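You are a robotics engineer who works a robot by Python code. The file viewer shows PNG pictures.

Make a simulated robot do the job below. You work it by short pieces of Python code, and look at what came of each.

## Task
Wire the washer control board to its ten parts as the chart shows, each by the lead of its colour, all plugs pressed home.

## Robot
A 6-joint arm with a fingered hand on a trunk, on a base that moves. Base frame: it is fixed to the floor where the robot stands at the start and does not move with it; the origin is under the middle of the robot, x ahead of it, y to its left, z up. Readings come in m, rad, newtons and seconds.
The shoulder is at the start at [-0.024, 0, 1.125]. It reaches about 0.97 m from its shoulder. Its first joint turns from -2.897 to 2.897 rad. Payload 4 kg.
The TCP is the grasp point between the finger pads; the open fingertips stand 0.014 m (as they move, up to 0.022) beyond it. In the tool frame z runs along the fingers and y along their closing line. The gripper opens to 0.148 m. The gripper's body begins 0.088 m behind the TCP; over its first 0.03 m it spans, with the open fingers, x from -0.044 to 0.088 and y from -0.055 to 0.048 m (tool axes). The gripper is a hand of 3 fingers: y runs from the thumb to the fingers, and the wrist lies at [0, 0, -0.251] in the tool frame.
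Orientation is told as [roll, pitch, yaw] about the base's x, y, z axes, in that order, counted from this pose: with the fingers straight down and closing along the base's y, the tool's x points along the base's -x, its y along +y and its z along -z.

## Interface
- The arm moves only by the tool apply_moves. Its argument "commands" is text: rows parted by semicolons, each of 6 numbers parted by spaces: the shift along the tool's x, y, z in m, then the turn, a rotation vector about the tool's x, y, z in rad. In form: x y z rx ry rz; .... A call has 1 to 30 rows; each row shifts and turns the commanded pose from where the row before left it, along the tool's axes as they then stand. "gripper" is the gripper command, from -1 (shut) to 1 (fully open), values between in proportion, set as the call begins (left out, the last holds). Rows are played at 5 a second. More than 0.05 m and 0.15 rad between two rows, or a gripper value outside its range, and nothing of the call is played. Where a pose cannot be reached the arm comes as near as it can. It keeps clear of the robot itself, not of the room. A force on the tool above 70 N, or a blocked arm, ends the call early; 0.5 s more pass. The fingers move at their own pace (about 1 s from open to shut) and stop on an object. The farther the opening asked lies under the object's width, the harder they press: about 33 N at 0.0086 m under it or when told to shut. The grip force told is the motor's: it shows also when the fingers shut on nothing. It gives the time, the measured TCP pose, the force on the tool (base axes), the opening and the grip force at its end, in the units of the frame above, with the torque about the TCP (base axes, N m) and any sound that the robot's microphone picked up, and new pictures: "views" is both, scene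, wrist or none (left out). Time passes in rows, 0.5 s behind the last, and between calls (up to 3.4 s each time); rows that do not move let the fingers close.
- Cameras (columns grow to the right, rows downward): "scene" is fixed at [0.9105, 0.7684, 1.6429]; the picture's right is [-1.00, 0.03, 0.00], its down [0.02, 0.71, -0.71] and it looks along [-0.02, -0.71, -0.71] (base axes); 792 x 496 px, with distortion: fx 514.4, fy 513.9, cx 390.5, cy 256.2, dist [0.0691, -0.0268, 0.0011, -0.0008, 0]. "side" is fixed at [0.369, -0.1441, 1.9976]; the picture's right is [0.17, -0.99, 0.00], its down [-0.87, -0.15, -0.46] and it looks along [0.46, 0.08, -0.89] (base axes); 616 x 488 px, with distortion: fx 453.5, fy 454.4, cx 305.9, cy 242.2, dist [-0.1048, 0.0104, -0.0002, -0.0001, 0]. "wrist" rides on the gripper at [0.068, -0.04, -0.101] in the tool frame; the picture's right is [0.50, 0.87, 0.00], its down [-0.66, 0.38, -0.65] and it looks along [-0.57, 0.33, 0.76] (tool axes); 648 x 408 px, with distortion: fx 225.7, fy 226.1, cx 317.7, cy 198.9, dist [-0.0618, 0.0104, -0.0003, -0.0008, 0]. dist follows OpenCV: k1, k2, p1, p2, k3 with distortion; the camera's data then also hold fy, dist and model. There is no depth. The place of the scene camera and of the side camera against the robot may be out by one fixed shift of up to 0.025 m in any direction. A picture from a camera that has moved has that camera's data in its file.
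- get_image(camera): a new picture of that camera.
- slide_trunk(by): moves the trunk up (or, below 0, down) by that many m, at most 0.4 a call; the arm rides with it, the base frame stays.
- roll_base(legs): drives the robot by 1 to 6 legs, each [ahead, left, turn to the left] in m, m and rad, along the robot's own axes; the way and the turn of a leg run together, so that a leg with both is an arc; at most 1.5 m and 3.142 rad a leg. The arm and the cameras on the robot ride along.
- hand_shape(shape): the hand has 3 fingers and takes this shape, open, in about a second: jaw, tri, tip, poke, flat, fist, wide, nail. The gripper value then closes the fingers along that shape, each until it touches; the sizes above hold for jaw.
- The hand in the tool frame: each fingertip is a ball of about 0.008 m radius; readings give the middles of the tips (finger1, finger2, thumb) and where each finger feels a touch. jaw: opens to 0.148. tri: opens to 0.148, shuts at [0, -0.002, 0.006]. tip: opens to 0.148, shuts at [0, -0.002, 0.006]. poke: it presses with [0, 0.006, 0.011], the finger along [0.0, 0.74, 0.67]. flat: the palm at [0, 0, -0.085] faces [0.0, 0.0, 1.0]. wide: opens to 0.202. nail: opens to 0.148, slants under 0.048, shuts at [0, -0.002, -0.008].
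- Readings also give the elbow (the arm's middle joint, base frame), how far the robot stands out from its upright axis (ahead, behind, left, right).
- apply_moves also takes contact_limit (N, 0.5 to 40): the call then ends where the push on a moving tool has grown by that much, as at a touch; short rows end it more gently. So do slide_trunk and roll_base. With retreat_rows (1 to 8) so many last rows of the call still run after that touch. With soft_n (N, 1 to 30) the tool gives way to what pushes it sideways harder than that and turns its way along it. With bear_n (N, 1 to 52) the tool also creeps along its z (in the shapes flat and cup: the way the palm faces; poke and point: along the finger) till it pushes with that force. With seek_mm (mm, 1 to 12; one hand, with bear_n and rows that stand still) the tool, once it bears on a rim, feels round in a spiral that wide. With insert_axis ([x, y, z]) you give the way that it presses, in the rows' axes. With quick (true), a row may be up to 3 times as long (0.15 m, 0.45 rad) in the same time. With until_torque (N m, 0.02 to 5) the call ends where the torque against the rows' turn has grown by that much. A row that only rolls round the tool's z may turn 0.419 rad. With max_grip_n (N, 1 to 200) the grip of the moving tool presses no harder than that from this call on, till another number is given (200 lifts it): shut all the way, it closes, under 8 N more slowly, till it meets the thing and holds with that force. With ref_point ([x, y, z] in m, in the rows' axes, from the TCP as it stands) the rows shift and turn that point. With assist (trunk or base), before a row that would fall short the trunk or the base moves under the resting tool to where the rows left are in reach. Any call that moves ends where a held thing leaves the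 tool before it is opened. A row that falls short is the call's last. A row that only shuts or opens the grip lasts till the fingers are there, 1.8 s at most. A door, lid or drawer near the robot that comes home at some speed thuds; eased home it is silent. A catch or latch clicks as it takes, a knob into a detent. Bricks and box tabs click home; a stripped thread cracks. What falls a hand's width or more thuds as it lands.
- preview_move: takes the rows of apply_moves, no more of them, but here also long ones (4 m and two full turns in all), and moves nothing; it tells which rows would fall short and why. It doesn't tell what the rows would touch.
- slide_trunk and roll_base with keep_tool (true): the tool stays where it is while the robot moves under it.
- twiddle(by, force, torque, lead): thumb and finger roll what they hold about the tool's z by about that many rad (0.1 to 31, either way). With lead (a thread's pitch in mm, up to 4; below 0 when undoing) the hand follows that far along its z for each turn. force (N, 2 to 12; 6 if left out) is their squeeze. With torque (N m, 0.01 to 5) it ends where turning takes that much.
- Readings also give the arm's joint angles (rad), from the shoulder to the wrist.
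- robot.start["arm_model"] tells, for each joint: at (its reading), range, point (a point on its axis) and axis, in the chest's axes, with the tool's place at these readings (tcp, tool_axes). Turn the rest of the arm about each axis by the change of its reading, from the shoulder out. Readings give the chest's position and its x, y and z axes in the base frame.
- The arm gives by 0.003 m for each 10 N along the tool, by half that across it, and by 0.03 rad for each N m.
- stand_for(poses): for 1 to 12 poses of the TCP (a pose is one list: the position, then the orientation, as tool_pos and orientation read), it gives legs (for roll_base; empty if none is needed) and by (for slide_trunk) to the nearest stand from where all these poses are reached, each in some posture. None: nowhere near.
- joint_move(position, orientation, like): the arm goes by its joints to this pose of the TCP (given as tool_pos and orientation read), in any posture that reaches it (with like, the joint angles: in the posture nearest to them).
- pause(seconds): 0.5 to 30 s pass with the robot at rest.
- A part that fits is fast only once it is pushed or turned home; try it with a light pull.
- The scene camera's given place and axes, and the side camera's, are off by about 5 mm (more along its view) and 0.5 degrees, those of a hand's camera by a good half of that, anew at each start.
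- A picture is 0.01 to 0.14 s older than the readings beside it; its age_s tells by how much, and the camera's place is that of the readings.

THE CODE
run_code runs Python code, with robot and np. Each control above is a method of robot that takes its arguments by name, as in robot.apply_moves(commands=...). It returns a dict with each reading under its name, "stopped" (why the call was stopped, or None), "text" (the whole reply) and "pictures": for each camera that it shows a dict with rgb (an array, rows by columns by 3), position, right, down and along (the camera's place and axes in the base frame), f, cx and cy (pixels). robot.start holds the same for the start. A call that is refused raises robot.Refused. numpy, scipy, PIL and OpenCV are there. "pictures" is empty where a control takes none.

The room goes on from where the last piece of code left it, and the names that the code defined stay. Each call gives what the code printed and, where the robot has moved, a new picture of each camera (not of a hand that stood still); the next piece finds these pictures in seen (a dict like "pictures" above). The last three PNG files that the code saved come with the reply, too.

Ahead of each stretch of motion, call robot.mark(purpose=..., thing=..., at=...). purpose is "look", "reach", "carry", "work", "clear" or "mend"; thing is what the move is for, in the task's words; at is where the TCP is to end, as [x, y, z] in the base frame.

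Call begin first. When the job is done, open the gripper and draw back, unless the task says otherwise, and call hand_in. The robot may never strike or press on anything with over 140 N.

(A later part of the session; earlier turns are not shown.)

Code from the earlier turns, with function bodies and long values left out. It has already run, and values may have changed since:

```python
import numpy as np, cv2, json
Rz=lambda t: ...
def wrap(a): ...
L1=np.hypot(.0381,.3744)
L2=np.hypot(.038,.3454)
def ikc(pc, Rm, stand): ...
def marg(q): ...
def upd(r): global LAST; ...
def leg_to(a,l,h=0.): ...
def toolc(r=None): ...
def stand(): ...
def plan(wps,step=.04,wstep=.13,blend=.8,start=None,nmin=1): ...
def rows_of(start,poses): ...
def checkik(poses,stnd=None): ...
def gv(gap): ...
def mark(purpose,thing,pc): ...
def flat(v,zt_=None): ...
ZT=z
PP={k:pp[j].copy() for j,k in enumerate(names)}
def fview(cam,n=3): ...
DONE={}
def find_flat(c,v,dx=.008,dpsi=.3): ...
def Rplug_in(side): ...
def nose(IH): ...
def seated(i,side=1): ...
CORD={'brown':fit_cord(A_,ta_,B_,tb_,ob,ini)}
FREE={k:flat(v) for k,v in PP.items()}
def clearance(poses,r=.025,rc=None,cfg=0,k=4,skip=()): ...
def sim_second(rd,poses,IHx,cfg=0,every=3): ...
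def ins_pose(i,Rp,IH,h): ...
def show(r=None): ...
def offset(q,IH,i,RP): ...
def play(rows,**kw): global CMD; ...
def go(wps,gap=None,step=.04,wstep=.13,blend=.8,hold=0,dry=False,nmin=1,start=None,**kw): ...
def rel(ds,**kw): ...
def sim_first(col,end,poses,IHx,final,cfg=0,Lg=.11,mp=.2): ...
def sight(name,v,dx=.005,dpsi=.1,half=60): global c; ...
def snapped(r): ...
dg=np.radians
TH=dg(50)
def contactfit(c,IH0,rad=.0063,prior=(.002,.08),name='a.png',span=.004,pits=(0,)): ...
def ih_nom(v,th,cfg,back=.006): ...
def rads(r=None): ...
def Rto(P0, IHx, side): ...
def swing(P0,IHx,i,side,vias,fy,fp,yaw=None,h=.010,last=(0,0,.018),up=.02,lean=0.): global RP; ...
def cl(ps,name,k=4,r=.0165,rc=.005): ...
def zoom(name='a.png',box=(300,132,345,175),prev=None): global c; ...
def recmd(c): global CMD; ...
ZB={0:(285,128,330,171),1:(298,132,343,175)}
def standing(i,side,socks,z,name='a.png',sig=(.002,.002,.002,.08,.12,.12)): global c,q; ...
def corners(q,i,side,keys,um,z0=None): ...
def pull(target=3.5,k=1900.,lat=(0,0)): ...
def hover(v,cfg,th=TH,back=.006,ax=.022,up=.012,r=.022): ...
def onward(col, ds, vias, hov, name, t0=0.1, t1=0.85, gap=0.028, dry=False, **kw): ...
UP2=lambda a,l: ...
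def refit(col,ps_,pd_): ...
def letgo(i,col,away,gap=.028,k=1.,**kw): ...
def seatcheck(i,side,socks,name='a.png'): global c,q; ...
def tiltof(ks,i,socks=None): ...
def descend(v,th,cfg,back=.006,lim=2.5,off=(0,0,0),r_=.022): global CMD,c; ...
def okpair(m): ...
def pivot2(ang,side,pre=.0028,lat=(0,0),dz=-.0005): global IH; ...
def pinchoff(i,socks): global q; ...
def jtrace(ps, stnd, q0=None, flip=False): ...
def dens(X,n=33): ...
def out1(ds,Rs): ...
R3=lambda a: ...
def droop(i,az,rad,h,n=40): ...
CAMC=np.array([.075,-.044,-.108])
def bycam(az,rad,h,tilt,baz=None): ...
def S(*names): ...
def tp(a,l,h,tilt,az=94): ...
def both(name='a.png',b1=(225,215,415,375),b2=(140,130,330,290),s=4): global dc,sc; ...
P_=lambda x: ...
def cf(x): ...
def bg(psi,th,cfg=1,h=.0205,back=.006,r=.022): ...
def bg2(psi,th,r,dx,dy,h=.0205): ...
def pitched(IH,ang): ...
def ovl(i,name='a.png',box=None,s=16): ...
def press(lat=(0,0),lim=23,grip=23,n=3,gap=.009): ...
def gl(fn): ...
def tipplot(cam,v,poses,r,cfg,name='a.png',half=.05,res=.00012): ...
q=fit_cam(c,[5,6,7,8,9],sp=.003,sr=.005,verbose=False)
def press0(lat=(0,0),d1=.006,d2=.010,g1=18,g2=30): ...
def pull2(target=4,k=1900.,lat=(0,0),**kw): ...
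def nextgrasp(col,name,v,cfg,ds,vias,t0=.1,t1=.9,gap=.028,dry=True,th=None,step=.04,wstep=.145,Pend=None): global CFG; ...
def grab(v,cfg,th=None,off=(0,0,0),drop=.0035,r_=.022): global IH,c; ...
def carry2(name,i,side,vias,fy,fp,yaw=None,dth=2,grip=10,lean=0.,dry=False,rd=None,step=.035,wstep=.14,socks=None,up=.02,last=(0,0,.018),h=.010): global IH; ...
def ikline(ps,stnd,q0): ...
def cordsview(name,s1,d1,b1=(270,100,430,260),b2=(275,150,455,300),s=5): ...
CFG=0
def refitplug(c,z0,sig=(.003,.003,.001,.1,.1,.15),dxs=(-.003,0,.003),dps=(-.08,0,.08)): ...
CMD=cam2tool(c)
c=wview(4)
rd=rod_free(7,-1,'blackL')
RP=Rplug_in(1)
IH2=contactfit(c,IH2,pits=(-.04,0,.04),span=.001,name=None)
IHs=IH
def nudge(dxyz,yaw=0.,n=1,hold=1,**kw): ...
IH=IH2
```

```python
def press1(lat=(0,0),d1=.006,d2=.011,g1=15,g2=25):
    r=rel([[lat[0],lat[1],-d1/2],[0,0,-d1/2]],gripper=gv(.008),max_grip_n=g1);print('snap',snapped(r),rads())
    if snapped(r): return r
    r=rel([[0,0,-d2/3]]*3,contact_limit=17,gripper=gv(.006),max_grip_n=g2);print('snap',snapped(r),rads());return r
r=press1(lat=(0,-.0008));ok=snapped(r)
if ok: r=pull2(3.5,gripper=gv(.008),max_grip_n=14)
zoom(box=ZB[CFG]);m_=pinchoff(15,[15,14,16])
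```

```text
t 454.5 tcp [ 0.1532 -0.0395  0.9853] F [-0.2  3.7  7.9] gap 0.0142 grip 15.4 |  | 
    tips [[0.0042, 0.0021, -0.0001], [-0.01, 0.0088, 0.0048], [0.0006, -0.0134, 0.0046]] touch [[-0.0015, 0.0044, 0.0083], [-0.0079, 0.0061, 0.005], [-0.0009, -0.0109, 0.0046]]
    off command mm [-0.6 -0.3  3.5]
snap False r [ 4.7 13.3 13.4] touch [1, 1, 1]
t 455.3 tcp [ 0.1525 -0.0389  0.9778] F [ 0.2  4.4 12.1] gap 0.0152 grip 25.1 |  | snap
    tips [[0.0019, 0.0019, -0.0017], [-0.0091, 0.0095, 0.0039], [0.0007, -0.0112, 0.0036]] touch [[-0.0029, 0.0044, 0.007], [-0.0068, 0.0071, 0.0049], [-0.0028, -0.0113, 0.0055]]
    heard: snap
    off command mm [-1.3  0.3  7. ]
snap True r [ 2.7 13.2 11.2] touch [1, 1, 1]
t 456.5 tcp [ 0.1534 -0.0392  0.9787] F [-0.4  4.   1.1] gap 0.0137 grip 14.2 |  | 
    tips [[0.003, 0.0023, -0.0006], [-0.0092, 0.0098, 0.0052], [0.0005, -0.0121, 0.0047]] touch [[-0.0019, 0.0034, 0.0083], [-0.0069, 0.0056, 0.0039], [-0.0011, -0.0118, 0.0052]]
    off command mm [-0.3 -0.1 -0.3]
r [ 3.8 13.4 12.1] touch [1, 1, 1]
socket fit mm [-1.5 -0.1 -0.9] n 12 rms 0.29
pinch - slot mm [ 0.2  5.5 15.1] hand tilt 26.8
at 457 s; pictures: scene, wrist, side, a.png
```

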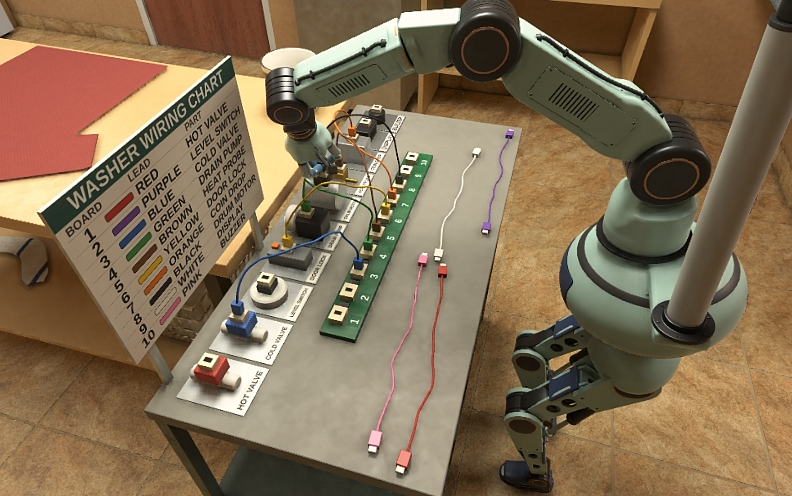

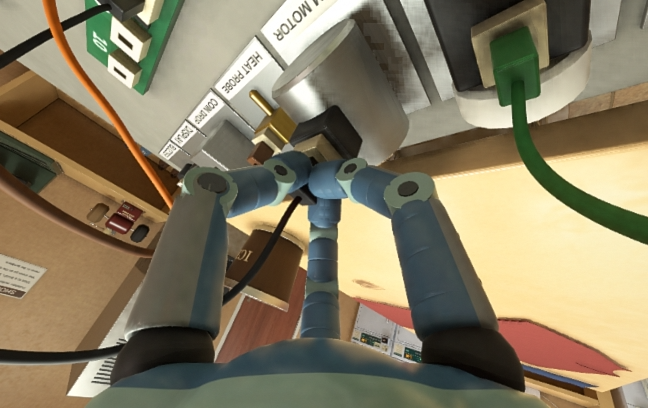

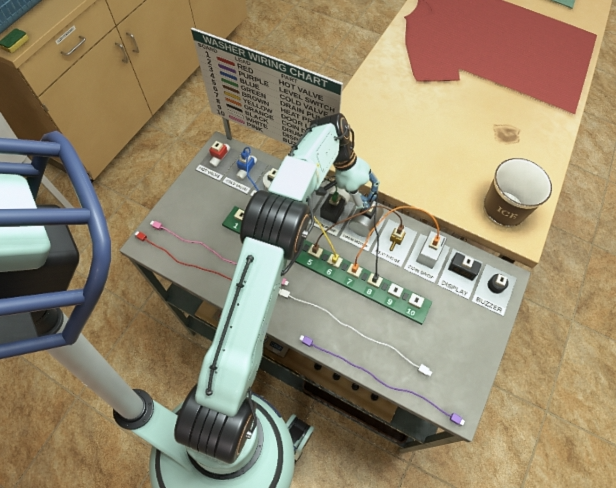

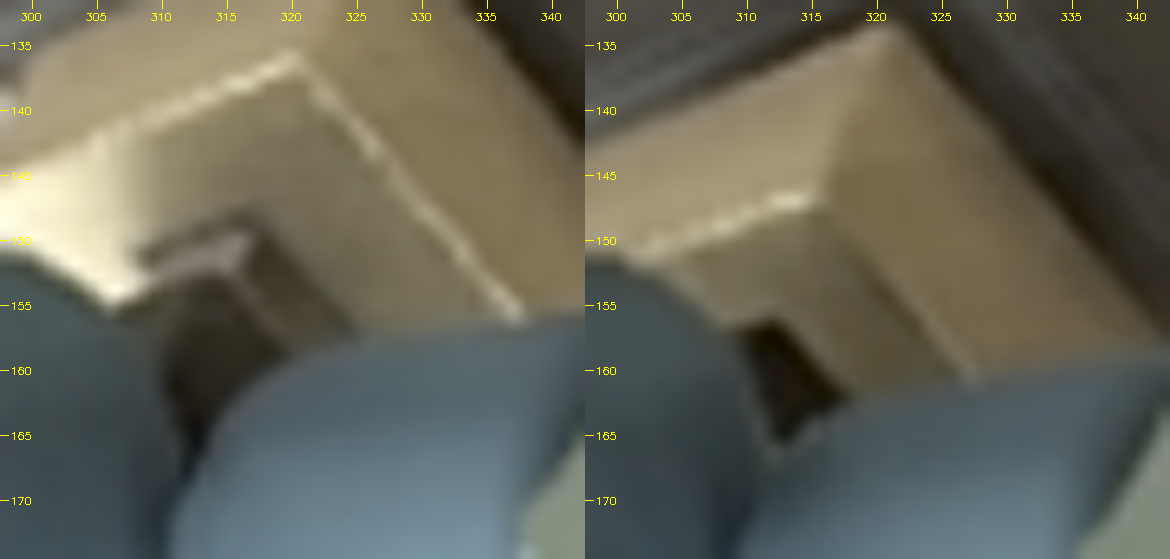

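```python
r=rel([[0,0,.003],[0,0,0],[0,0,0]],contact_limit=6);print(rads())
DONE[15]='black';sc=fview('scene',5);dc=fview('side',5);CORD['black']=sim_second(rd,[ins_pose(15,Rplug_in(1),IH,0)]*1,IH,1).curve() if False else None
CORD['black']=np.array([[0,-.15,.048],[0.001,-0.152,0.08],[0.008,-0.16,0.127],[0.023,-0.162,0.172],[0.048,-0.152,0.211],[0.081,-0.127,0.234],[0.115,-0.094,0.233],[0.14,-0.065,0.205],[0.151,-0.051,0.161],[.153,-.05,.124]])+[0,0,ZT]
both('a.png',b1=(290,85,430,215),b2=(325,150,465,280),s=5)
for nm in('whiteL','whiteR','pinkR','pinkL','redR','redL'):
    PP[nm]=find_flat(sc,PP[nm],dx=.008,dpsi=.2);FREE[nm]=flat(PP[nm])
_,IH0_=ih_nom(np.array([-.15,-.3,-np.pi/2]),dg(52),0)
T={'wR':ih_nom(PP['whiteR'],TH,0)[0],'s9':ins_pose(8,Rplug_in(-1),IH0_,0),'wL':ih_nom(np.array([-.15,.08,2.]),TH,0)[0],'disp':ins_pose(18,Rplug_in(-1),IH0_,0),'pR':ih_nom(PP['pinkR'],TH,0)[0],'s10':ins_pose(9,Rplug_in(-1),IH0_,0),'buz':ins_pose(19,Rplug_in(-1),IH0_,0)}
print(L1+L2)
for l_ in(-.25,-.3,-.34,-.38):
    o=[]
    for k,P in T.items():
        s,d_=ikc(*P,np.array([-.473,l_,0]));o.append('%s %.3f/%s'%(k,d_,'%.2f'%marg(s[0]) if s else 'X'))
    print(l_,o)
```

```text
t 457.3 tcp [ 0.1534 -0.0391  0.9791] F [-0.5  2.1 -4.5] gap 0.0136 grip 13.7 |  | 
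    tips [[0.003, 0.0023, -0.0006], [-0.0092, 0.0098, 0.0052], [0.0005, -0.0121, 0.0047]] touch [[-0.0018, 0.0026, 0.0083], [-0.0069, 0.0061, 0.005], [-0.0011, -0.0112, 0.0046]]
    off command mm [-0.4  0.  -2.9]
r [ 3.8 13.4 12.1] touch [1, 1, 1]
flat [-0.1426  0.0449  1.6669] moved [0.0012 0.0004 0.0111]
flat [-0.1531 -0.3592 -1.663 ] moved [ 0.0004 -0.0007 -0.0169]
flat [-0.1156  0.0731 -1.4756] moved [-0.     -0.0001 -0.0083]
flat [-0.1393  0.4762  1.6703] moved [ 0.0004 -0.      0.0273]
flat [-0.1626  0.0926 -1.3919] moved [0.0031 0.0025 0.1316]
flat [-0.1916  0.4935  1.5056] moved [-0.0005  0.0033  0.0099]
0.7238176315205861
-0.25 ['wR 0.384/0.33', 's9 0.515/0.57', 'wL 0.465/0.61', 'disp 0.705/0.46', 'pR 0.641/0.41', 's10 0.533/0.54', 'buz 0.749/X']
-0.3 ['wR 0.399/0.38', 's9 0.505/0.61', 'wL 0.484/0.67', 'disp 0.688/0.57', 'pR 0.682/0.27', 's10 0.518/0.57', 'buz 0.725/X']
-0.34 ['wR 0.414/0.43', 's9 0.501/0.64', 'wL 0.502/0.74', 'disp 0.676/0.64', 'pR 0.716/0.08', 's10 0.509/0.59', 'buz 0.709/0.44']
-0.38 ['wR 0.433/0.49', 's9 0.500/0.68', 'wL 0.522/0.82', 'disp 0.667/0.70', 'pR 0.751/X', 's10 0.503/0.62', 'buz 0.694/0.54']
at 457 s; pictures: scene, wrist, side, a.png
```

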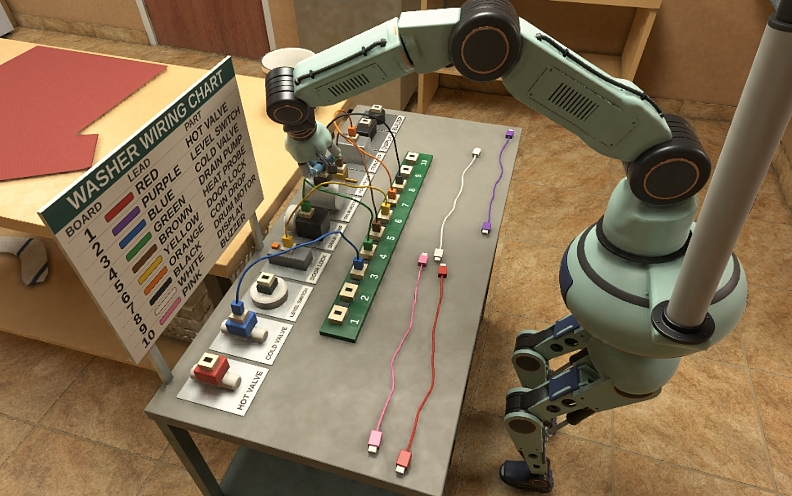

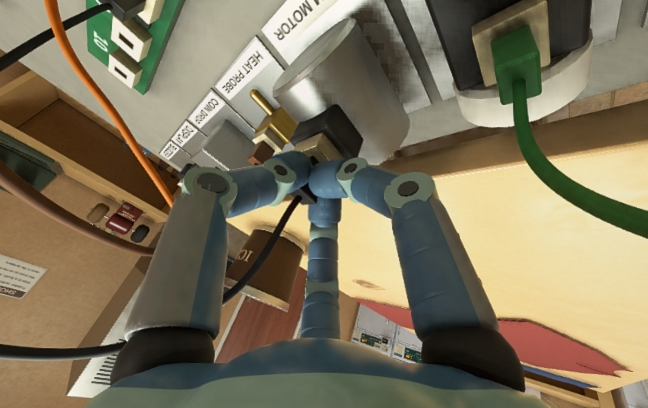

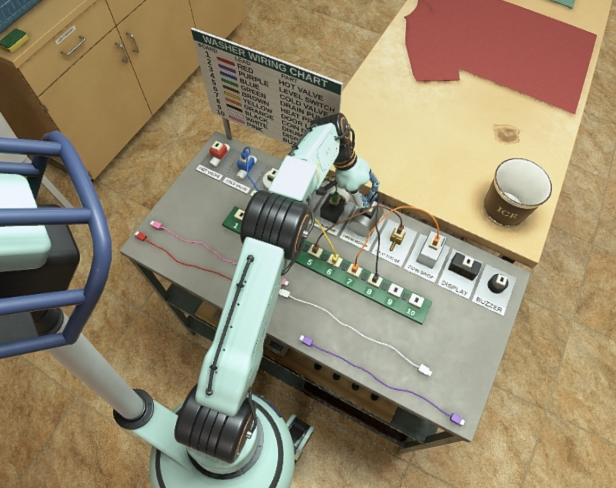

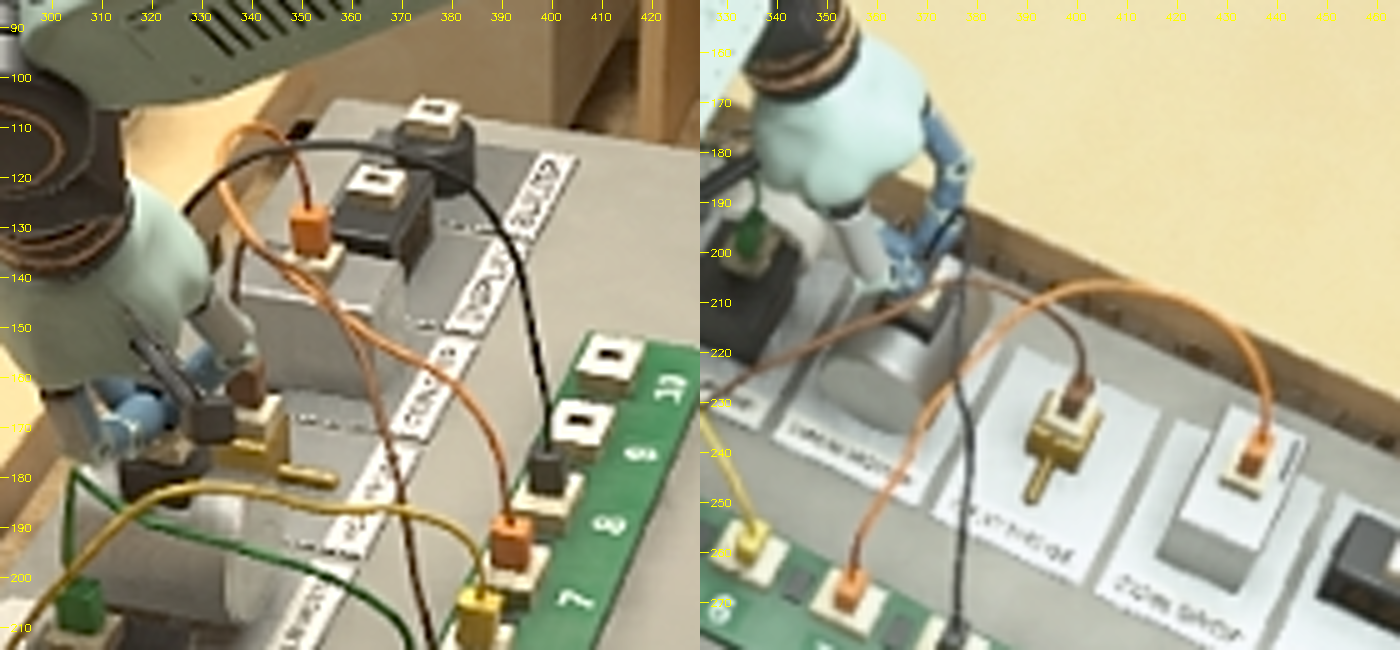

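```python
refit('black',[(399,170),(396,152),(392,135),(385,124),(375,117),(362,113.5),(348,114),(337,118),(328,126)],[(376,272),(377,258),(378,243),(378,233),(376,222),(376.5,205),(377,193),(375,192),(372,197)])
ST=np.array([-.473,-.30,0]);v=PP['whiteR'];hv=hover(v,0);dl=stand()[1]-ST[1];Pend=(hv[0]+[0,dl,.03],hv[1])
DSL=[[0,0,.002],[0,.003,.008],[0,.008,.014],[-.001,.008,.022],[-.003,.006,.03]]
VW=[(.125,-.005,.25),(.03,.01,.265),(-.09,-.02,.21)]
ps=nextgrasp('black','whiteR',v,0,DSL,VW,t0=.3,t1=.95,Pend=Pend,gap=.026)
for p,R in ps: print(np.round(p-[0,0,ZT],3),'cam',np.round(p+R@CAMC-[0,0,ZT],3),clearance([(p,R)],r=.021,cfg=0,k=3))
```

```text
black [[0.001, -0.146, 0.08], [0.004, -0.141, 0.111], [0.008, -0.136, 0.143], [0.014, -0.13, 0.173], [0.027, -0.12, 0.201], [0.046, -0.105, 0.221], [0.073, -0.091, 0.231], [0.102, -0.08, 0.228], [0.128, -0.07, 0.212], [0.144, -0.061, 0.186], [0.151, -0.055, 0.156]]
19 rows margin 0.39 reach 0.673 jump 0.16 [((34.8, 0, 47), 'chart'), ((36.8, 0, 24), 'cord black'), ((49.0, 0, 4), 'cord green'), ((50.8, 0, 25), 'cord brown'), ((56.6, 13, 0), 'table')]
[ 0.154 -0.039  0.124] cam [0.08  0.056 0.193] [((0.1, 0, 12), 'plug15'), ((7.4, 0, 12), 'cord black'), ((8.4, 0, 0), 'sock15')]
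[ 0.154 -0.036  0.132] cam [0.08  0.059 0.201] [((2.8, 0, 24), 'plug15'), ((7.6, 0, 12), 'cord black'), ((15.6, 0, 0), 'sock15')]
[ 0.154 -0.028  0.146] cam [0.08  0.067 0.215] [((11.7, 0, 12), 'cord black'), ((13.6, 0, 24), 'plug15'), ((15.5, 0, 8), 'cord green')]
[ 0.153 -0.02   0.168] cam [0.079 0.075 0.237] [((19.9, 0, 24), 'cord black'), ((21.2, 0, 47), 'chart'), ((23.3, 0, 8), 'cord green')]
[ 0.15  -0.014  0.198] cam [0.076 0.081 0.267] [((24.4, 0, 47), 'chart'), ((29.2, 0, 24), 'cord black'), ((40.5, 0, 5), 'cord green')]
[ 0.142 -0.011  0.215] cam [0.068 0.084 0.284] [((34.8, 0, 47), 'chart'), ((36.8, 0, 24), 'cord black'), ((49.0, 0, 4), 'cord green')]
[ 0.121 -0.005  0.242] cam [0.048 0.09  0.311] [((49.7, 0, 12), 'cord black'), ((62.5, 0, 24), 'cord brown'), ((62.9, 0, 47), 'chart')]
[0.09  0.    0.255] cam [0.016 0.095 0.324] [((60.4, 0, 12), 'cord black'), ((69.6, 0, 24), 'cord brown'), ((77.8, 0, 4), 'cord yellow')]
[0.054 0.006 0.261] cam [-0.02   0.101  0.33 ] [((73.1, 0, 4), 'cord yellow'), ((73.8, 0, 12), 'cord black'), ((78.6, 0, 24), 'cord brown')]
[0.02  0.006 0.258] cam [-0.055  0.099  0.329] [((74.9, 0, 4), 'cord yellow'), ((77.8, 0, 12), 'cord brown'), ((84.6, 0, 12), 'cord black')]
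[-0.011 -0.     0.246] cam [-0.087  0.09   0.319] [((74.2, 0, 12), 'cord brown'), ((79.0, 0, 4), 'cord yellow'), ((84.0, 0, 8), 'cord green')]
[-0.041 -0.008  0.233] cam [-0.119  0.079  0.308] [((78.1, 0, 12), 'cord brown'), ((88.5, 0, 8), 'cord green'), ((89.5, 0, 4), 'cord yellow')]
[-0.07  -0.015  0.219] cam [-0.149  0.068  0.297] [((84.8, 0, 16), 'cord brown'), ((100.1, 0, 16), 'cord yellow'), ((102.9, 0, 8), 'cord green')]
[-0.093 -0.024  0.2  ] cam [-0.172  0.054  0.283] [((89.6, 0, 18), 'cord brown'), ((96.2, 0, 16), 'cord yellow'), ((100.0, 0, 36), 'cord green')]
[-0.109 -0.035  0.175] cam [-0.187  0.039  0.262] [((84.1, 0, 20), 'cord brown'), ((85.5, 0, 20), 'cord yellow'), ((95.1, 0, 36), 'cord green')]
[-0.123 -0.046  0.148] cam [-0.2    0.023  0.241] [((77.9, 0, 20), 'cord yellow'), ((85.5, 0, 20), 'cord brown'), ((97.9, 0, 36), 'cord green')]
[-0.138 -0.057  0.122] cam [-0.211  0.008  0.221] [((79.4, 0, 20), 'cord yellow'), ((94.4, 0, 20), 'cord brown'), ((100.0, 0, 41), 'cord green')]
[-0.149 -0.067  0.095] cam [-0.219 -0.005  0.198] [((74.1, 0, 0), 'table'), ((75.1, 0, 4), 'purpleL'), ((87.1, 0, 20), 'cord yellow')]
[-0.151 -0.068  0.077] cam [-0.221 -0.007  0.18 ] [((56.6, 0, 0), 'table'), ((59.1, 0, 4), 'purpleL'), ((80.7, 0, 20), 'board')]
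at 457 s; pictures: none, as the robot has not moved
```

```python
r=nextgrasp('black','whiteR',v,0,DSL,VW,t0=.3,t1=.95,Pend=Pend,gap=.027,dry=False)
sc=fview('scene');dc=fview('side');tiltof([sc,dc],15);tiltof([sc,dc],7);both('b.png',b1=(290,85,430,215),b2=(325,150,465,280),s=5)
mark('reach','white lead, plug',hv[0]);r=upd(robot.roll_base(legs=[leg_to(*ST[:2])]));CMD=toolc();show();print(stand())
r=go([hv],step=.015,hold=2);w=sight('whiteR',v,dx=.007,dpsi=.15)
```

```text
19 rows margin 0.39 reach 0.673 jump 0.16 [((34.8, 0, 47), 'chart'), ((36.7, 0, 24), 'cord black'), ((48.7, 0, 4), 'cord green'), ((50.5, 0, 25), 'cord brown'), ((56.4, 13, 0), 'table')]
t 461.6 tcp [-0.1507 -0.0695  0.936 ] F [ 0.6  0.  -0.3] gap 0.0258 grip 0.0 |  | 
    off command mm [ 0.5 -1.5 -1. ]
pose [ 0.1531 -0.051   0.1136] nose dir [ 0.0244  0.0447 -0.9987] psi 1.071 width dir [-0.9988 -0.0406 -0.0262] rms 0.57
   -> the drum motor tilt a,l deg [-1.4 -2.6] nose short mm 1.1
pose [-0.0003 -0.1497  0.0377] nose dir [ 0.0106 -0.0057 -0.9999] psi -0.491 width dir [-0.9974 -0.0708 -0.0102] rms 0.68
   -> board socket 8 tilt a,l deg [-0.6  0.3] nose short mm 1.0
t 464.9 tcp [-0.1438 -0.3402  0.9354] F [0.2 0.1 0.1] gap 0.0258 grip 0.1 |  | 
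[-0.4736 -0.2998  0.0043]
4 rows margin 0.39 reach 0.402 jump 0.04
t 465.8 tcp [-0.1512 -0.338   0.9071] F [-0.2 -0.1 -0.4] gap 0.0258 grip 0.1 |  | 
    off command mm [0.1 0.9 0.1]
flat [-0.1539 -0.358  -1.6563] moved [-0.0007  0.0012  0.0066]
at 466 s; pictures: scene, wrist, side, b.png, a.png
```

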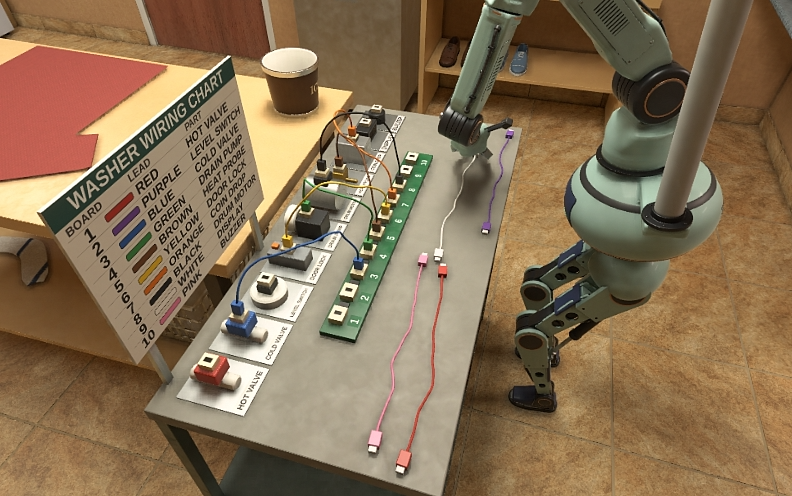

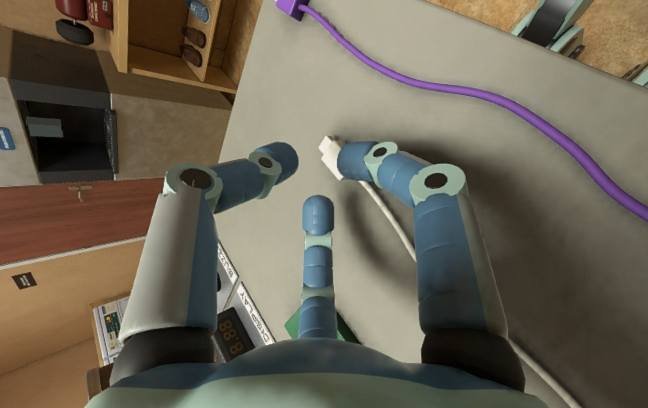

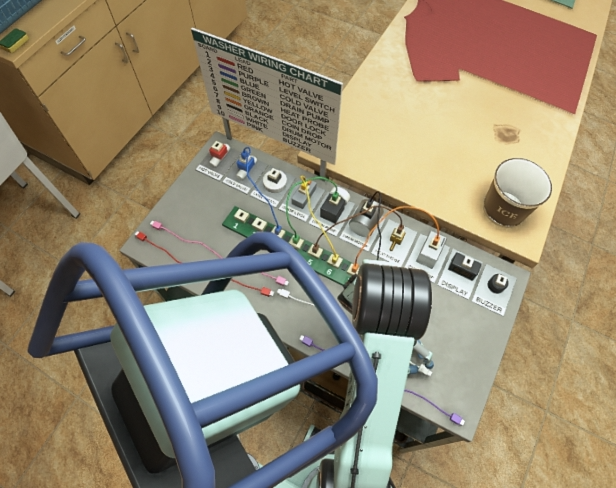

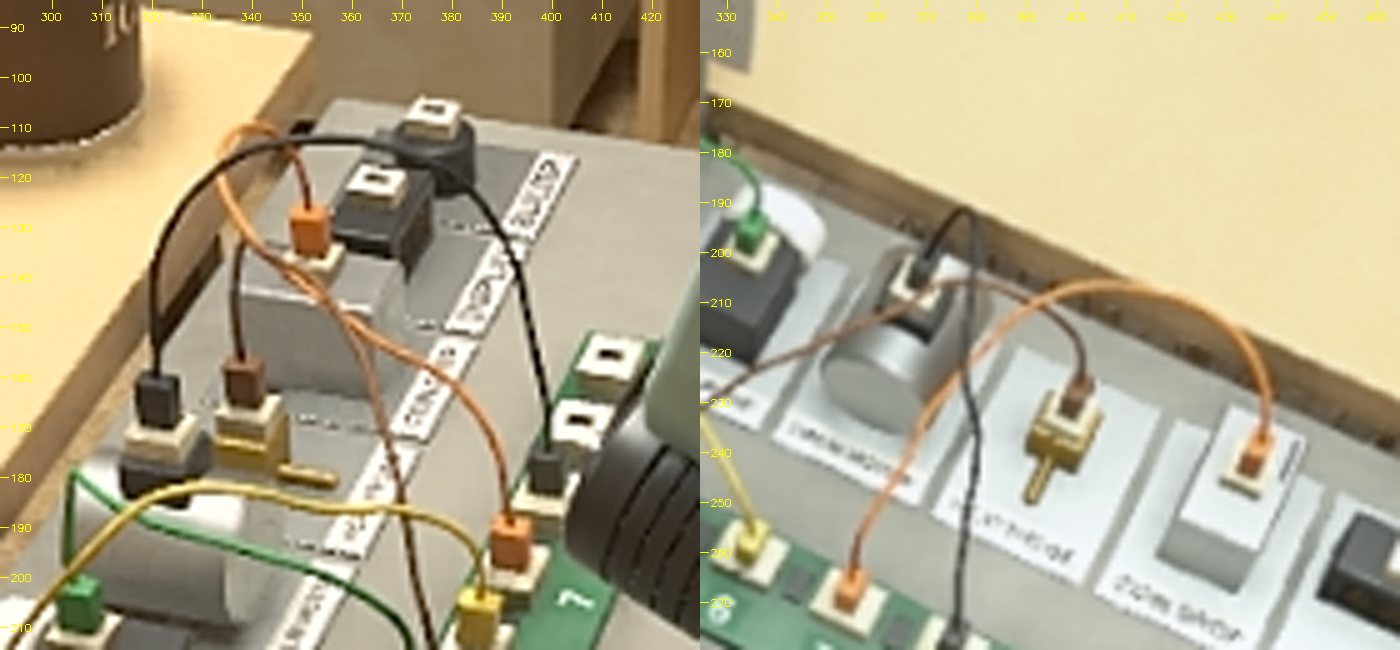

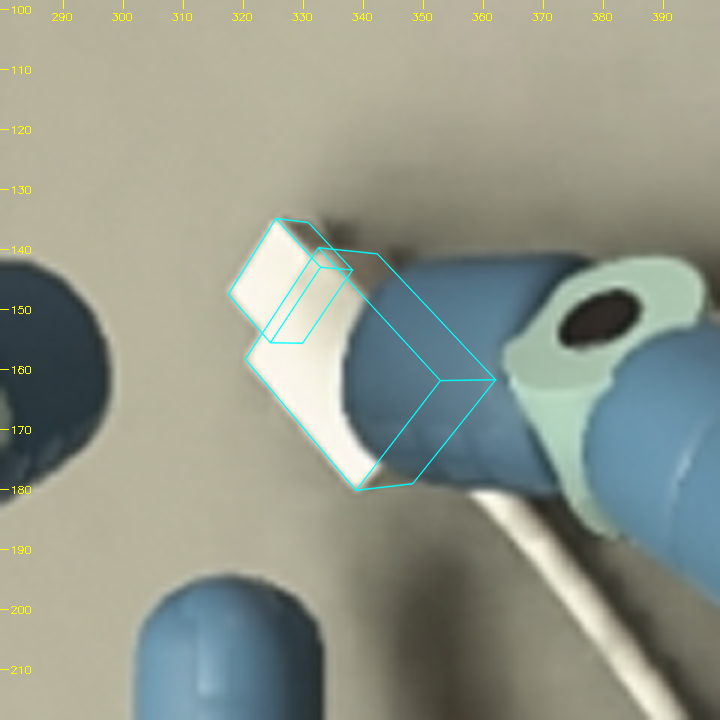

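```python
w,m,ok=grab(w,0,r_=.0213)
PP['whiteR']=w;FREE['whiteR']=flat(w)
def tryfirst(col,end,i,side,opts,cfg,up=.016,yaw=None):
    for vias,fy,fp in opts:
        wps=swing(CMD,IH,i,side,vias,fy,fp,up=up,yaw=yaw);s0,ps=plan(wps,.035,.14,.8,start=CMD);print(vias,len(ps),checkik(ps),cl(ps[1:],col+end,k=2))
        rd=sim_first(col,end,ps,IH,seated(i,side),cfg)
tryfirst('white','R',8,-1,[([(-.13,-.34,.07),(-.06,-.27,.10)],[.3,.8],[.3,.8]),([(-.13,-.37,.06),(-.05,-.34,.10),(0,-.27,.10)],[.3,.7,.9],[.25,.6,.9]),([(-.14,-.39,.05),(-.08,-.37,.09),(-.03,-.28,.11)],[.3,.7,.9],[.2,.55,.85]),([(-.15,-.34,.10),(-.08,-.27,.15)],[.3,.8],[.3,.7]),([(-.16,-.40,.05),(-.14,-.33,.12),(-.06,-.25,.13)],[.1,.4,.8],[.15,.5,.85])],0)
```

```text
t 468.7 tcp [-0.1534 -0.3552  0.8802] F [1.3 0.  1.4] gap 0.0257 grip 0.0 | stopped in row 10: the force on the tool changed by as much as was ask | 
    tips [[0.0181, 0.0099, 0.0061], [-0.0183, 0.0096, 0.0055], [-0.0001, -0.0206, 0.0063]] touch [[0.0207, 0.0172, 0.0114], [-0.0207, 0.0174, 0.0105], None]
    off command mm [0. 0. 0.]
flat [-0.1537 -0.358  -1.6832] moved [ 0.0002  0.     -0.0269]
pair in the plug frame mm [[-4.5, -18.7, 2.8], [-5.7, 17.7, 3.2]] r [20.6 20.7 20.6] touch [1, 1, 0]
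t 469.9 tcp [-0.1544 -0.3539  0.8774] F [-0.   0.3  0.3] gap 0.0176 grip 4.9 |  | 
    tips [[0.0151, 0.0063, 0.0054], [-0.0151, 0.006, 0.0051], [0.0005, -0.0108, 0.0024]] touch [[0.0087, 0.0055, 0.0047], [-0.0091, 0.0057, 0.0053], None]
    off command mm [-1.4 -0.3  0.7]
r [16.4 16.2 10.8] touch [1, 1, 0]
coarse [-1.   0.   1.5] -0.08 in hand: theta 47.3 tips [[-4.5, -15.6, 2.0], [-4.4, 14.6, 2.3], [4.9, -1.0, 16.5]] n 85 rms 0.28 moved [-0.5 -0.2  0.4] [0.   0.03 0.  ]
[(-0.13, -0.34, 0.07), (-0.06, -0.27, 0.1)] 14 margin 0.32 reach 0.509 jump 0.27 [((17.9, 12, 26), 'sock8'), ((18.1, 12, 28), 'sock9')]
  free plug p [-0.147  0.072  0.006] nose [-0.8   0.59 -0.  ] face [0.01 0.01 1.  ] hand-cord 34 
  cord [[-0.0, -0.177, 0.099], [-0.005, -0.115, 0.1], [-0.018, -0.061, 0.069], [-0.045, -0.016, 0.033], [-0.087, 0.026, 0.011]]
[(-0.13, -0.37, 0.06), (-0.05, -0.34, 0.1), (0, -0.27, 0.1)] 14 margin 0.32 reach 0.511 jump 0.30 [((17.9, 12, 26), 'sock8'), ((18.1, 12, 28), 'sock9')]
  free plug p [-0.137  0.044  0.01 ] nose [-0.93  0.36 -0.01] face [0.27 0.71 0.66] hand-cord 34 
  cord [[0.008, -0.18, 0.1], [0.017, -0.118, 0.105], [0.009, -0.063, 0.076], [-0.02, -0.019, 0.04], [-0.068, 0.014, 0.016]]
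[(-0.14, -0.39, 0.05), (-0.08, -0.37, 0.09), (-0.03, -0.28, 0.11)] 14 margin 0.30 reach 0.509 jump 0.33 [((17.9, 12, 26), 'sock8'), ((18.1, 12, 28), 'sock9')]
  free plug p [-0.138  0.031  0.008] nose [-0.93  0.36 -0.  ] face [0.36 0.93 0.04] hand-cord 34 
  cord [[0.012, -0.182, 0.101], [0.025, -0.121, 0.105], [0.016, -0.068, 0.073], [-0.018, -0.029, 0.036], [-0.069, 0.002, 0.014]]
[(-0.15, -0.34, 0.1), (-0.08, -0.27, 0.15)] 14 margin 0.28 reach 0.509 jump 0.24 [((17.9, 12, 26), 'sock8'), ((18.1, 12, 28), 'sock9')]
  free plug p [-0.141  0.061  0.006] nose [-0.87  0.49 -0.  ] face [0.01 0.02 1.  ] hand-cord 34 
  cord [[0.003, -0.177, 0.099], [0.005, -0.115, 0.101], [-0.004, -0.061, 0.069], [-0.031, -0.016, 0.033], [-0.076, 0.022, 0.011]]
[(-0.16, -0.4, 0.05), (-0.14, -0.33, 0.12), (-0.06, -0.25, 0.13)] 15 margin 0.24 reach 0.509 jump 0.27 [((17.9, 13, 26), 'sock8'), ((18.1, 13, 28), 'sock9')]
  free plug p [-0.141  0.044  0.01 ] nose [-0.94  0.34  0.01] face [0.22 0.59 0.78] hand-cord 34 
  cord [[0.008, -0.177, 0.099], [0.017, -0.116, 0.099], [0.009, -0.061, 0.068], [-0.021, -0.017, 0.033], [-0.072, 0.016, 0.013]]
at 470 s; pictures: scene, wrist, side, a.png
```

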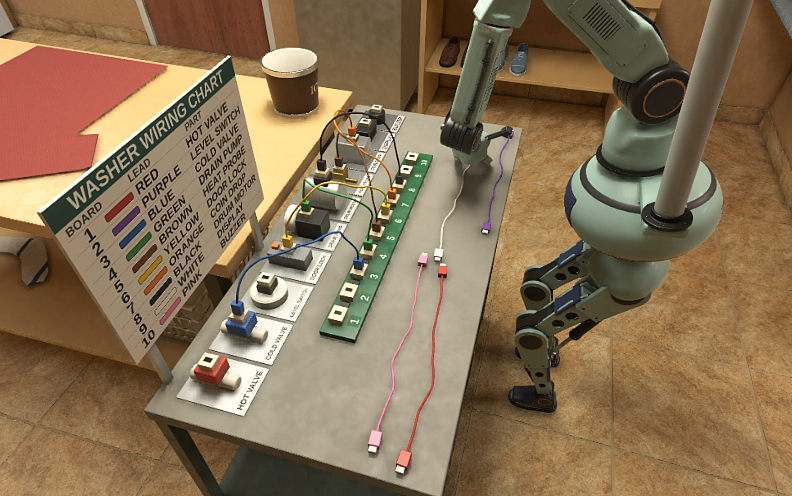

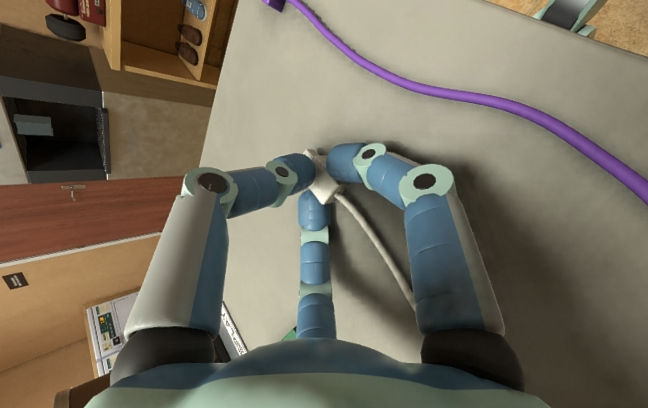

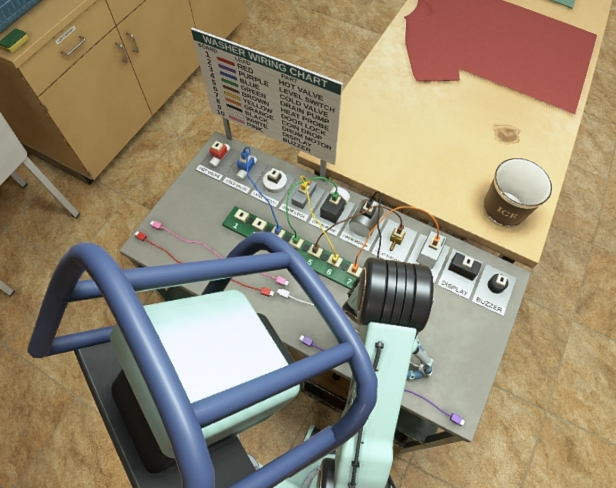

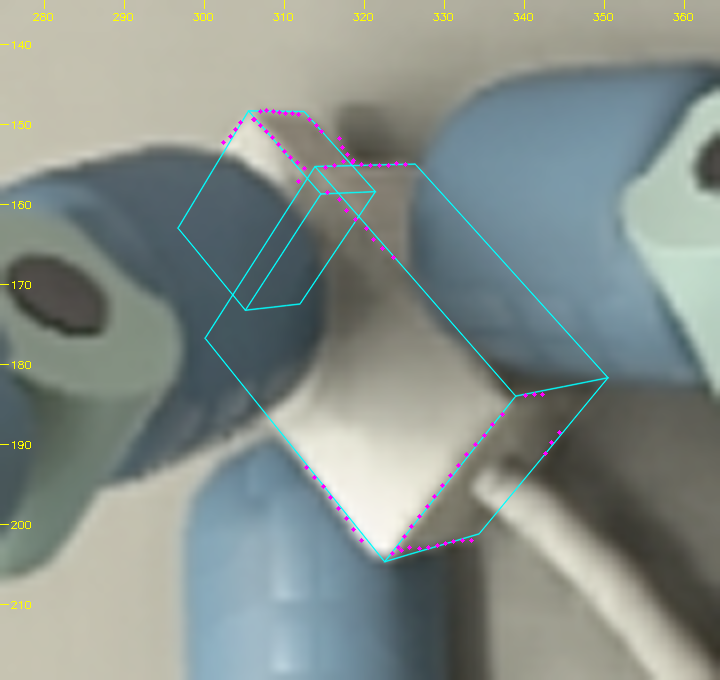

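```python
S('Rto')
def swing2(P0,IHx,i,side,vias,h=.010,last=(0,0,.018),up=.016,lean=0.,yaw=None):
    # vias: (a,l,h,psi deg,pitch fraction)
    psi0,pit0,E=Rto(P0,IHx,side);dpsi=wrap(side*np.pi/2-psi0);dpsi=dpsi if yaw is None else dpsi+2*np.pi*np.round((yaw-dpsi)/(2*np.pi))
    ps_=np.unwrap(np.r_[psi0,[dg(v[3]) for v in vias]])[1:]
    return dict(vias=[v[:3] for v in vias],fy=list((ps_-psi0)/dpsi),fp=[v[4] for v in vias])
opts=[]
for V in([(-.14,-.34,.07,-75,.3),(-.07,-.27,.11,-50,.7),(-.02,-.23,.10,-60,.95)],[(-.15,-.33,.08,-65,.3),(-.08,-.25,.12,-35,.7),(-.02,-.22,.10,-50,.95)],[(-.16,-.33,.09,-80,.35),(-.12,-.25,.14,-55,.7),(-.04,-.22,.12,-60,.95)],[(-.12,-.36,.06,-65,.25),(-.04,-.30,.10,-45,.6),(0,-.24,.10,-55,.9)],[(-.16,-.35,.12,-80,.4),(-.12,-.26,.18,-60,.7),(-.04,-.22,.13,-70,.95)]):
    o=swing2(CMD,IH,8,-1,V);opts.append((o['vias'],o['fy'],o['fp']))
tryfirst('white','R',8,-1,opts,0)
```

```text
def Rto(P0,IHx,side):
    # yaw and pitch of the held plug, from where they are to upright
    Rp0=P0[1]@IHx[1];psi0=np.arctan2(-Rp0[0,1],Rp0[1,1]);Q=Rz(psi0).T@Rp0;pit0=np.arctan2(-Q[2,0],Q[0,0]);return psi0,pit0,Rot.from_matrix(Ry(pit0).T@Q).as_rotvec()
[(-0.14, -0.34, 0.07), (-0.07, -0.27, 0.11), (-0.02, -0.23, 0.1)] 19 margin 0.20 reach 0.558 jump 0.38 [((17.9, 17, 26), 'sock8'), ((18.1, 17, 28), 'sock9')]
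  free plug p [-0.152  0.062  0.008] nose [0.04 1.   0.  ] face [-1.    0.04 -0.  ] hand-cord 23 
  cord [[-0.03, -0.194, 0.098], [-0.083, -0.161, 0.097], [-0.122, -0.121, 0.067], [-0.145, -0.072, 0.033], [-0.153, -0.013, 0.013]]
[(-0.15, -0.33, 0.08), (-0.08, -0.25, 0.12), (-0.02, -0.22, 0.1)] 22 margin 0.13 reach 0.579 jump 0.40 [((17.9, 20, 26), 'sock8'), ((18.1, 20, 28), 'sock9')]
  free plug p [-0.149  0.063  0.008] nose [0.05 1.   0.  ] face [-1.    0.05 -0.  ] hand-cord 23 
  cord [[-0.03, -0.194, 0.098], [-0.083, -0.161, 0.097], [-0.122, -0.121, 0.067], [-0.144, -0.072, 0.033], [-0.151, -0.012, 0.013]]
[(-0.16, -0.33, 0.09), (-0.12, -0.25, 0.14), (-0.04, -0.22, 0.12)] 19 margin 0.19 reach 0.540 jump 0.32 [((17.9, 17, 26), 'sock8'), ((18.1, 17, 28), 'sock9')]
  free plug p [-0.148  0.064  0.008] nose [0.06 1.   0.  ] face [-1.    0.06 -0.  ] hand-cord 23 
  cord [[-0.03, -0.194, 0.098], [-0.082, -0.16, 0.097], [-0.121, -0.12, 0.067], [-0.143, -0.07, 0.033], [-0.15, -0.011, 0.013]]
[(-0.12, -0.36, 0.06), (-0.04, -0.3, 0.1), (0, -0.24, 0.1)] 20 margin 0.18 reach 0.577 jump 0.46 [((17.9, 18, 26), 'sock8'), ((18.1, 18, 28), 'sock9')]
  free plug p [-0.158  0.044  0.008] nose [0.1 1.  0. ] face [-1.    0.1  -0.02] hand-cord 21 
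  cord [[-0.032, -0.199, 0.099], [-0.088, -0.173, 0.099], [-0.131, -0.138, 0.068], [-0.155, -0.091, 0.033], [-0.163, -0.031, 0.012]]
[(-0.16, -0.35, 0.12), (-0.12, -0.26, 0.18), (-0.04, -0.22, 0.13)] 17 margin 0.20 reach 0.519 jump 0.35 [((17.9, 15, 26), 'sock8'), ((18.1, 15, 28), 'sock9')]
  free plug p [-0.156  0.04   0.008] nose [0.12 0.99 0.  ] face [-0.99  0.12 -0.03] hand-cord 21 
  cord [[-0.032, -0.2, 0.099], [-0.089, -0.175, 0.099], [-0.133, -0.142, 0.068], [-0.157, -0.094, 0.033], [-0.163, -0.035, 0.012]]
at 470 s; pictures: none, as the robot has not moved
```

```python
opts=[]
for V in([(-.14,-.34,.07,-85,.3),(-.07,-.27,.11,-75,.7),(-.02,-.23,.10,-78,.95)],[(-.14,-.34,.07,-82,.3),(-.07,-.27,.11,-68,.7),(-.02,-.23,.10,-72,.95)],[(-.15,-.33,.07,-85,.3),(-.10,-.26,.11,-75,.7),(-.03,-.22,.10,-80,.95)],[(-.13,-.34,.05,-80,.25),(-.06,-.29,.08,-68,.6),(-.01,-.24,.085,-70,.9)],[(-.11,-.35,.05,-75,.2),(-.04,-.30,.07,-62,.55),(0,-.25,.08,-68,.85)],[(-.14,-.33,.05,-88,.2),(-.09,-.27,.075,-72,.6),(-.03,-.23,.085,-75,.9)]):
    o=swing2(CMD,IH,8,-1,V);opts.append((o['vias'],o['fy'],o['fp']))
tryfirst('white','R',8,-1,opts,0)
```

```text
[(-0.14, -0.34, 0.07), (-0.07, -0.27, 0.11), (-0.02, -0.23, 0.1)] 15 margin 0.26 reach 0.517 jump 0.33 [((17.9, 13, 26), 'sock8'), ((18.1, 13, 28), 'sock9')]
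  free plug p [-0.134  0.078  0.006] nose [-0.78  0.63 -0.  ] face [0.01 0.02 1.  ] hand-cord 34 
  cord [[0.001, -0.177, 0.099], [-0.001, -0.115, 0.1], [-0.012, -0.061, 0.069], [-0.036, -0.014, 0.033], [-0.077, 0.029, 0.011]]
[(-0.14, -0.34, 0.07), (-0.07, -0.27, 0.11), (-0.02, -0.23, 0.1)] 16 margin 0.24 reach 0.532 jump 0.35 [((17.9, 14, 26), 'sock8'), ((18.1, 14, 28), 'sock9')]
  free plug p [-0.132  0.076  0.006] nose [-0.79  0.62 -0.  ] face [0.01 0.02 1.  ] hand-cord 34 
  cord [[0.002, -0.177, 0.099], [0.001, -0.115, 0.1], [-0.009, -0.061, 0.069], [-0.034, -0.014, 0.033], [-0.074, 0.029, 0.011]]
[(-0.15, -0.33, 0.07), (-0.1, -0.26, 0.11), (-0.03, -0.22, 0.1)] 15 margin 0.24 reach 0.509 jump 0.33 [((17.9, 13, 26), 'sock8'), ((18.1, 13, 28), 'sock9')]
  free plug p [-0.13   0.089  0.006] nose [-0.69  0.72 -0.  ] face [0.01 0.01 1.  ] hand-cord 34 
  cord [[-0.001, -0.177, 0.099], [-0.007, -0.115, 0.1], [-0.019, -0.061, 0.068], [-0.043, -0.013, 0.033], [-0.079, 0.034, 0.011]]
[(-0.13, -0.34, 0.05), (-0.06, -0.29, 0.08), (-0.01, -0.24, 0.085)] 16 margin 0.26 reach 0.537 jump 0.38 [((17.9, 14, 26), 'sock8'), ((18.1, 14, 28), 'sock9')]
  free plug p [-0.138  0.081  0.006] nose [-0.75  0.66 -0.  ] face [0.01 0.01 1.  ] hand-cord 34 
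  cord [[-0.001, -0.177, 0.099], [-0.006, -0.115, 0.1], [-0.018, -0.061, 0.069], [-0.043, -0.015, 0.033], [-0.083, 0.03, 0.011]]
[(-0.11, -0.35, 0.05), (-0.04, -0.3, 0.07), (0, -0.25, 0.08)] 17 margin 0.27 reach 0.547 jump 0.38 [((17.9, 15, 26), 'sock8'), ((18.1, 15, 28), 'sock9')]
  free plug p [-0.142  0.072  0.006] nose [-0.8   0.59 -0.  ] face [0.01 0.02 1.  ] hand-cord 34 
  cord [[0.001, -0.177, 0.099], [-0.002, -0.115, 0.1], [-0.014, -0.061, 0.069], [-0.04, -0.015, 0.033], [-0.082, 0.027, 0.011]]
[(-0.14, -0.33, 0.05), (-0.09, -0.27, 0.075), (-0.03, -0.23, 0.085)] 16 margin 0.29 reach 0.512 jump 0.33 [((17.9, 14, 26), 'sock8'), ((18.1, 14, 28), 'sock9')]
  free plug p [-0.136  0.1    0.006] nose [-0.55  0.84 -0.  ] face [-0.  0.  1.] hand-cord 34 
  cord [[-0.007, -0.176, 0.098], [-0.023, -0.116, 0.096], [-0.041, -0.063, 0.065], [-0.064, -0.014, 0.032], [-0.095, 0.037, 0.011]]
at 470 s; pictures: none, as the robot has not moved
```

```python
opts=[]
for V in([(-.19,-.385,.04,-100,.05),(-.15,-.33,.09,-85,.35),(-.06,-.25,.11,-80,.8)],[(-.21,-.39,.04,-100,.05),(-.19,-.31,.07,-85,.25),(-.08,-.24,.10,-80,.75)],[(-.22,-.40,.04,-100,.05),(-.12,-.37,.05,-75,.15),(-.05,-.28,.08,-70,.55),(-.01,-.23,.085,-80,.9)],[(-.20,-.41,.04,-100,.05),(-.10,-.39,.04,-65,.1),(-.07,-.30,.06,-62,.3),(-.04,-.24,.085,-75,.75)],[(-.12,-.40,.035,-75,.05),(-.05,-.37,.05,-65,.1),(-.06,-.28,.06,-60,.3),(-.04,-.23,.085,-75,.75)]):
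    o=swing2(CMD,IH,8,-1,V);opts.append((o['vias'],o['fy'],o['fp']))
tryfirst('white','R',8,-1,opts,0)
```

```text
[(-0.19, -0.385, 0.04), (-0.15, -0.33, 0.09), (-0.06, -0.25, 0.11)] 16 margin 0.21 reach 0.509 jump 0.29 [((17.9, 14, 26), 'sock8'), ((18.1, 14, 28), 'sock9')]
  free plug p [-0.149  0.066  0.008] nose [0.04 1.   0.  ] face [-1.    0.04  0.  ] hand-cord 23 
  cord [[-0.03, -0.193, 0.098], [-0.082, -0.159, 0.097], [-0.12, -0.118, 0.066], [-0.142, -0.069, 0.033], [-0.15, -0.009, 0.013]]
[(-0.21, -0.39, 0.04), (-0.19, -0.31, 0.07), (-0.08, -0.24, 0.1)] 16 margin 0.13 reach 0.509 jump 0.33 [((17.8, 0, 12), 'table'), ((17.9, 14, 26), 'sock8')]
  free plug p [-0.117  0.102  0.006] nose [-0.55  0.84 -0.  ] face [0.   0.01 1.  ] hand-cord 35 
  cord [[-0.003, -0.177, 0.099], [-0.012, -0.115, 0.099], [-0.026, -0.061, 0.068], [-0.047, -0.012, 0.033], [-0.076, 0.039, 0.011]]
[(-0.22, -0.4, 0.04), (-0.12, -0.37, 0.05), (-0.05, -0.28, 0.08), (-0.01, -0.23, 0.085)] 19 margin 0.16 reach 0.518 jump 0.33 [((17.0, 0, 12), 'table'), ((17.9, 17, 26), 'sock8')]
  free plug p [-0.15   0.05   0.008] nose [0.12 0.99 0.  ] face [-0.99  0.12 -0.02] hand-cord 22 
  cord [[-0.031, -0.198, 0.098], [-0.087, -0.17, 0.098], [-0.129, -0.133, 0.067], [-0.152, -0.085, 0.033], [-0.157, -0.025, 0.012]]
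[(-0.2, -0.41, 0.04), (-0.1, -0.39, 0.04), (-0.07, -0.3, 0.06), (-0.04, -0.24, 0.085)] 21 margin 0.18 reach 0.509 jump 0.31 [((17.3, 0, 12), 'table'), ((17.9, 19, 26), 'sock8')]
  free plug p [-0.15   0.046  0.008] nose [0.14 0.99 0.  ] face [-0.99  0.14 -0.03] hand-cord 21 
  cord [[-0.032, -0.199, 0.099], [-0.088, -0.172, 0.099], [-0.13, -0.136, 0.068], [-0.153, -0.088, 0.033], [-0.158, -0.029, 0.012]]
[(-0.12, -0.4, 0.035), (-0.05, -0.37, 0.05), (-0.06, -0.28, 0.06), (-0.04, -0.23, 0.085)] 19 margin 0.24 reach 0.509 jump 0.29 [((14.8, 0, 12), 'table'), ((17.9, 17, 26), 'sock8')]
  free plug p [-0.154  0.064  0.008] nose [0.02 1.   0.  ] face [-1.    0.02 -0.  ] hand-cord 23 
  cord [[-0.03, -0.194, 0.098], [-0.083, -0.16, 0.097], [-0.121, -0.12, 0.066], [-0.144, -0.071, 0.033], [-0.154, -0.012, 0.013]]
at 470 s; pictures: none, as the robot has not moved
```

```python
d,rv=carry2('whiteR',8,-1,[(-.148,-.345,.10),(-.075,-.275,.15)],[.3,.8],[.3,.7],up=.016,socks=[7,8,9])
```

```text
14 rows margin 0.28 reach 0.508 jump 0.24
[((18.5, 12, 25), 'sock8'), ((19.0, 12, 28), 'sock9'), ((30.2, 12, 28), 'board'), ((33.2, 0, 12), 'table'), ((46.9, 12, 12), 'plug7')]
t 473.4 tcp [-0.0014 -0.22    0.9219] F [-0.1  1.  -0.5] gap 0.0159 grip 9.8 |  | 
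    tips [[0.0143, 0.0034, 0.0043], [-0.0135, 0.0044, 0.0055], [-0.0003, -0.0076, 0.0028]] touch [[0.0093, 0.0052, 0.0046], [-0.0081, 0.0051, 0.0048], [0.0, -0.0027, 0.0057]]
    off command mm [-1.   0.2  1.6]
coarse [1.  0.  0.5] 0 in hand: theta 52.0 tips [[-4.6, -14.1, 2.9], [-3.6, 13.7, 2.0], [1.4, 0.1, 12.8]] n 81 rms 0.36 moved [ 0.6 -0.8 -0.9] [-0.03  0.05  0.02]
socket fit mm [-0.4 -0.5 -0.6] n 61 rms 0.44
nose - slot mm [-2.3 -1.  10.5] plug rot [ 0.051 -0.016  0.025]
at 473 s; pictures: scene, wrist, side, a.png
```

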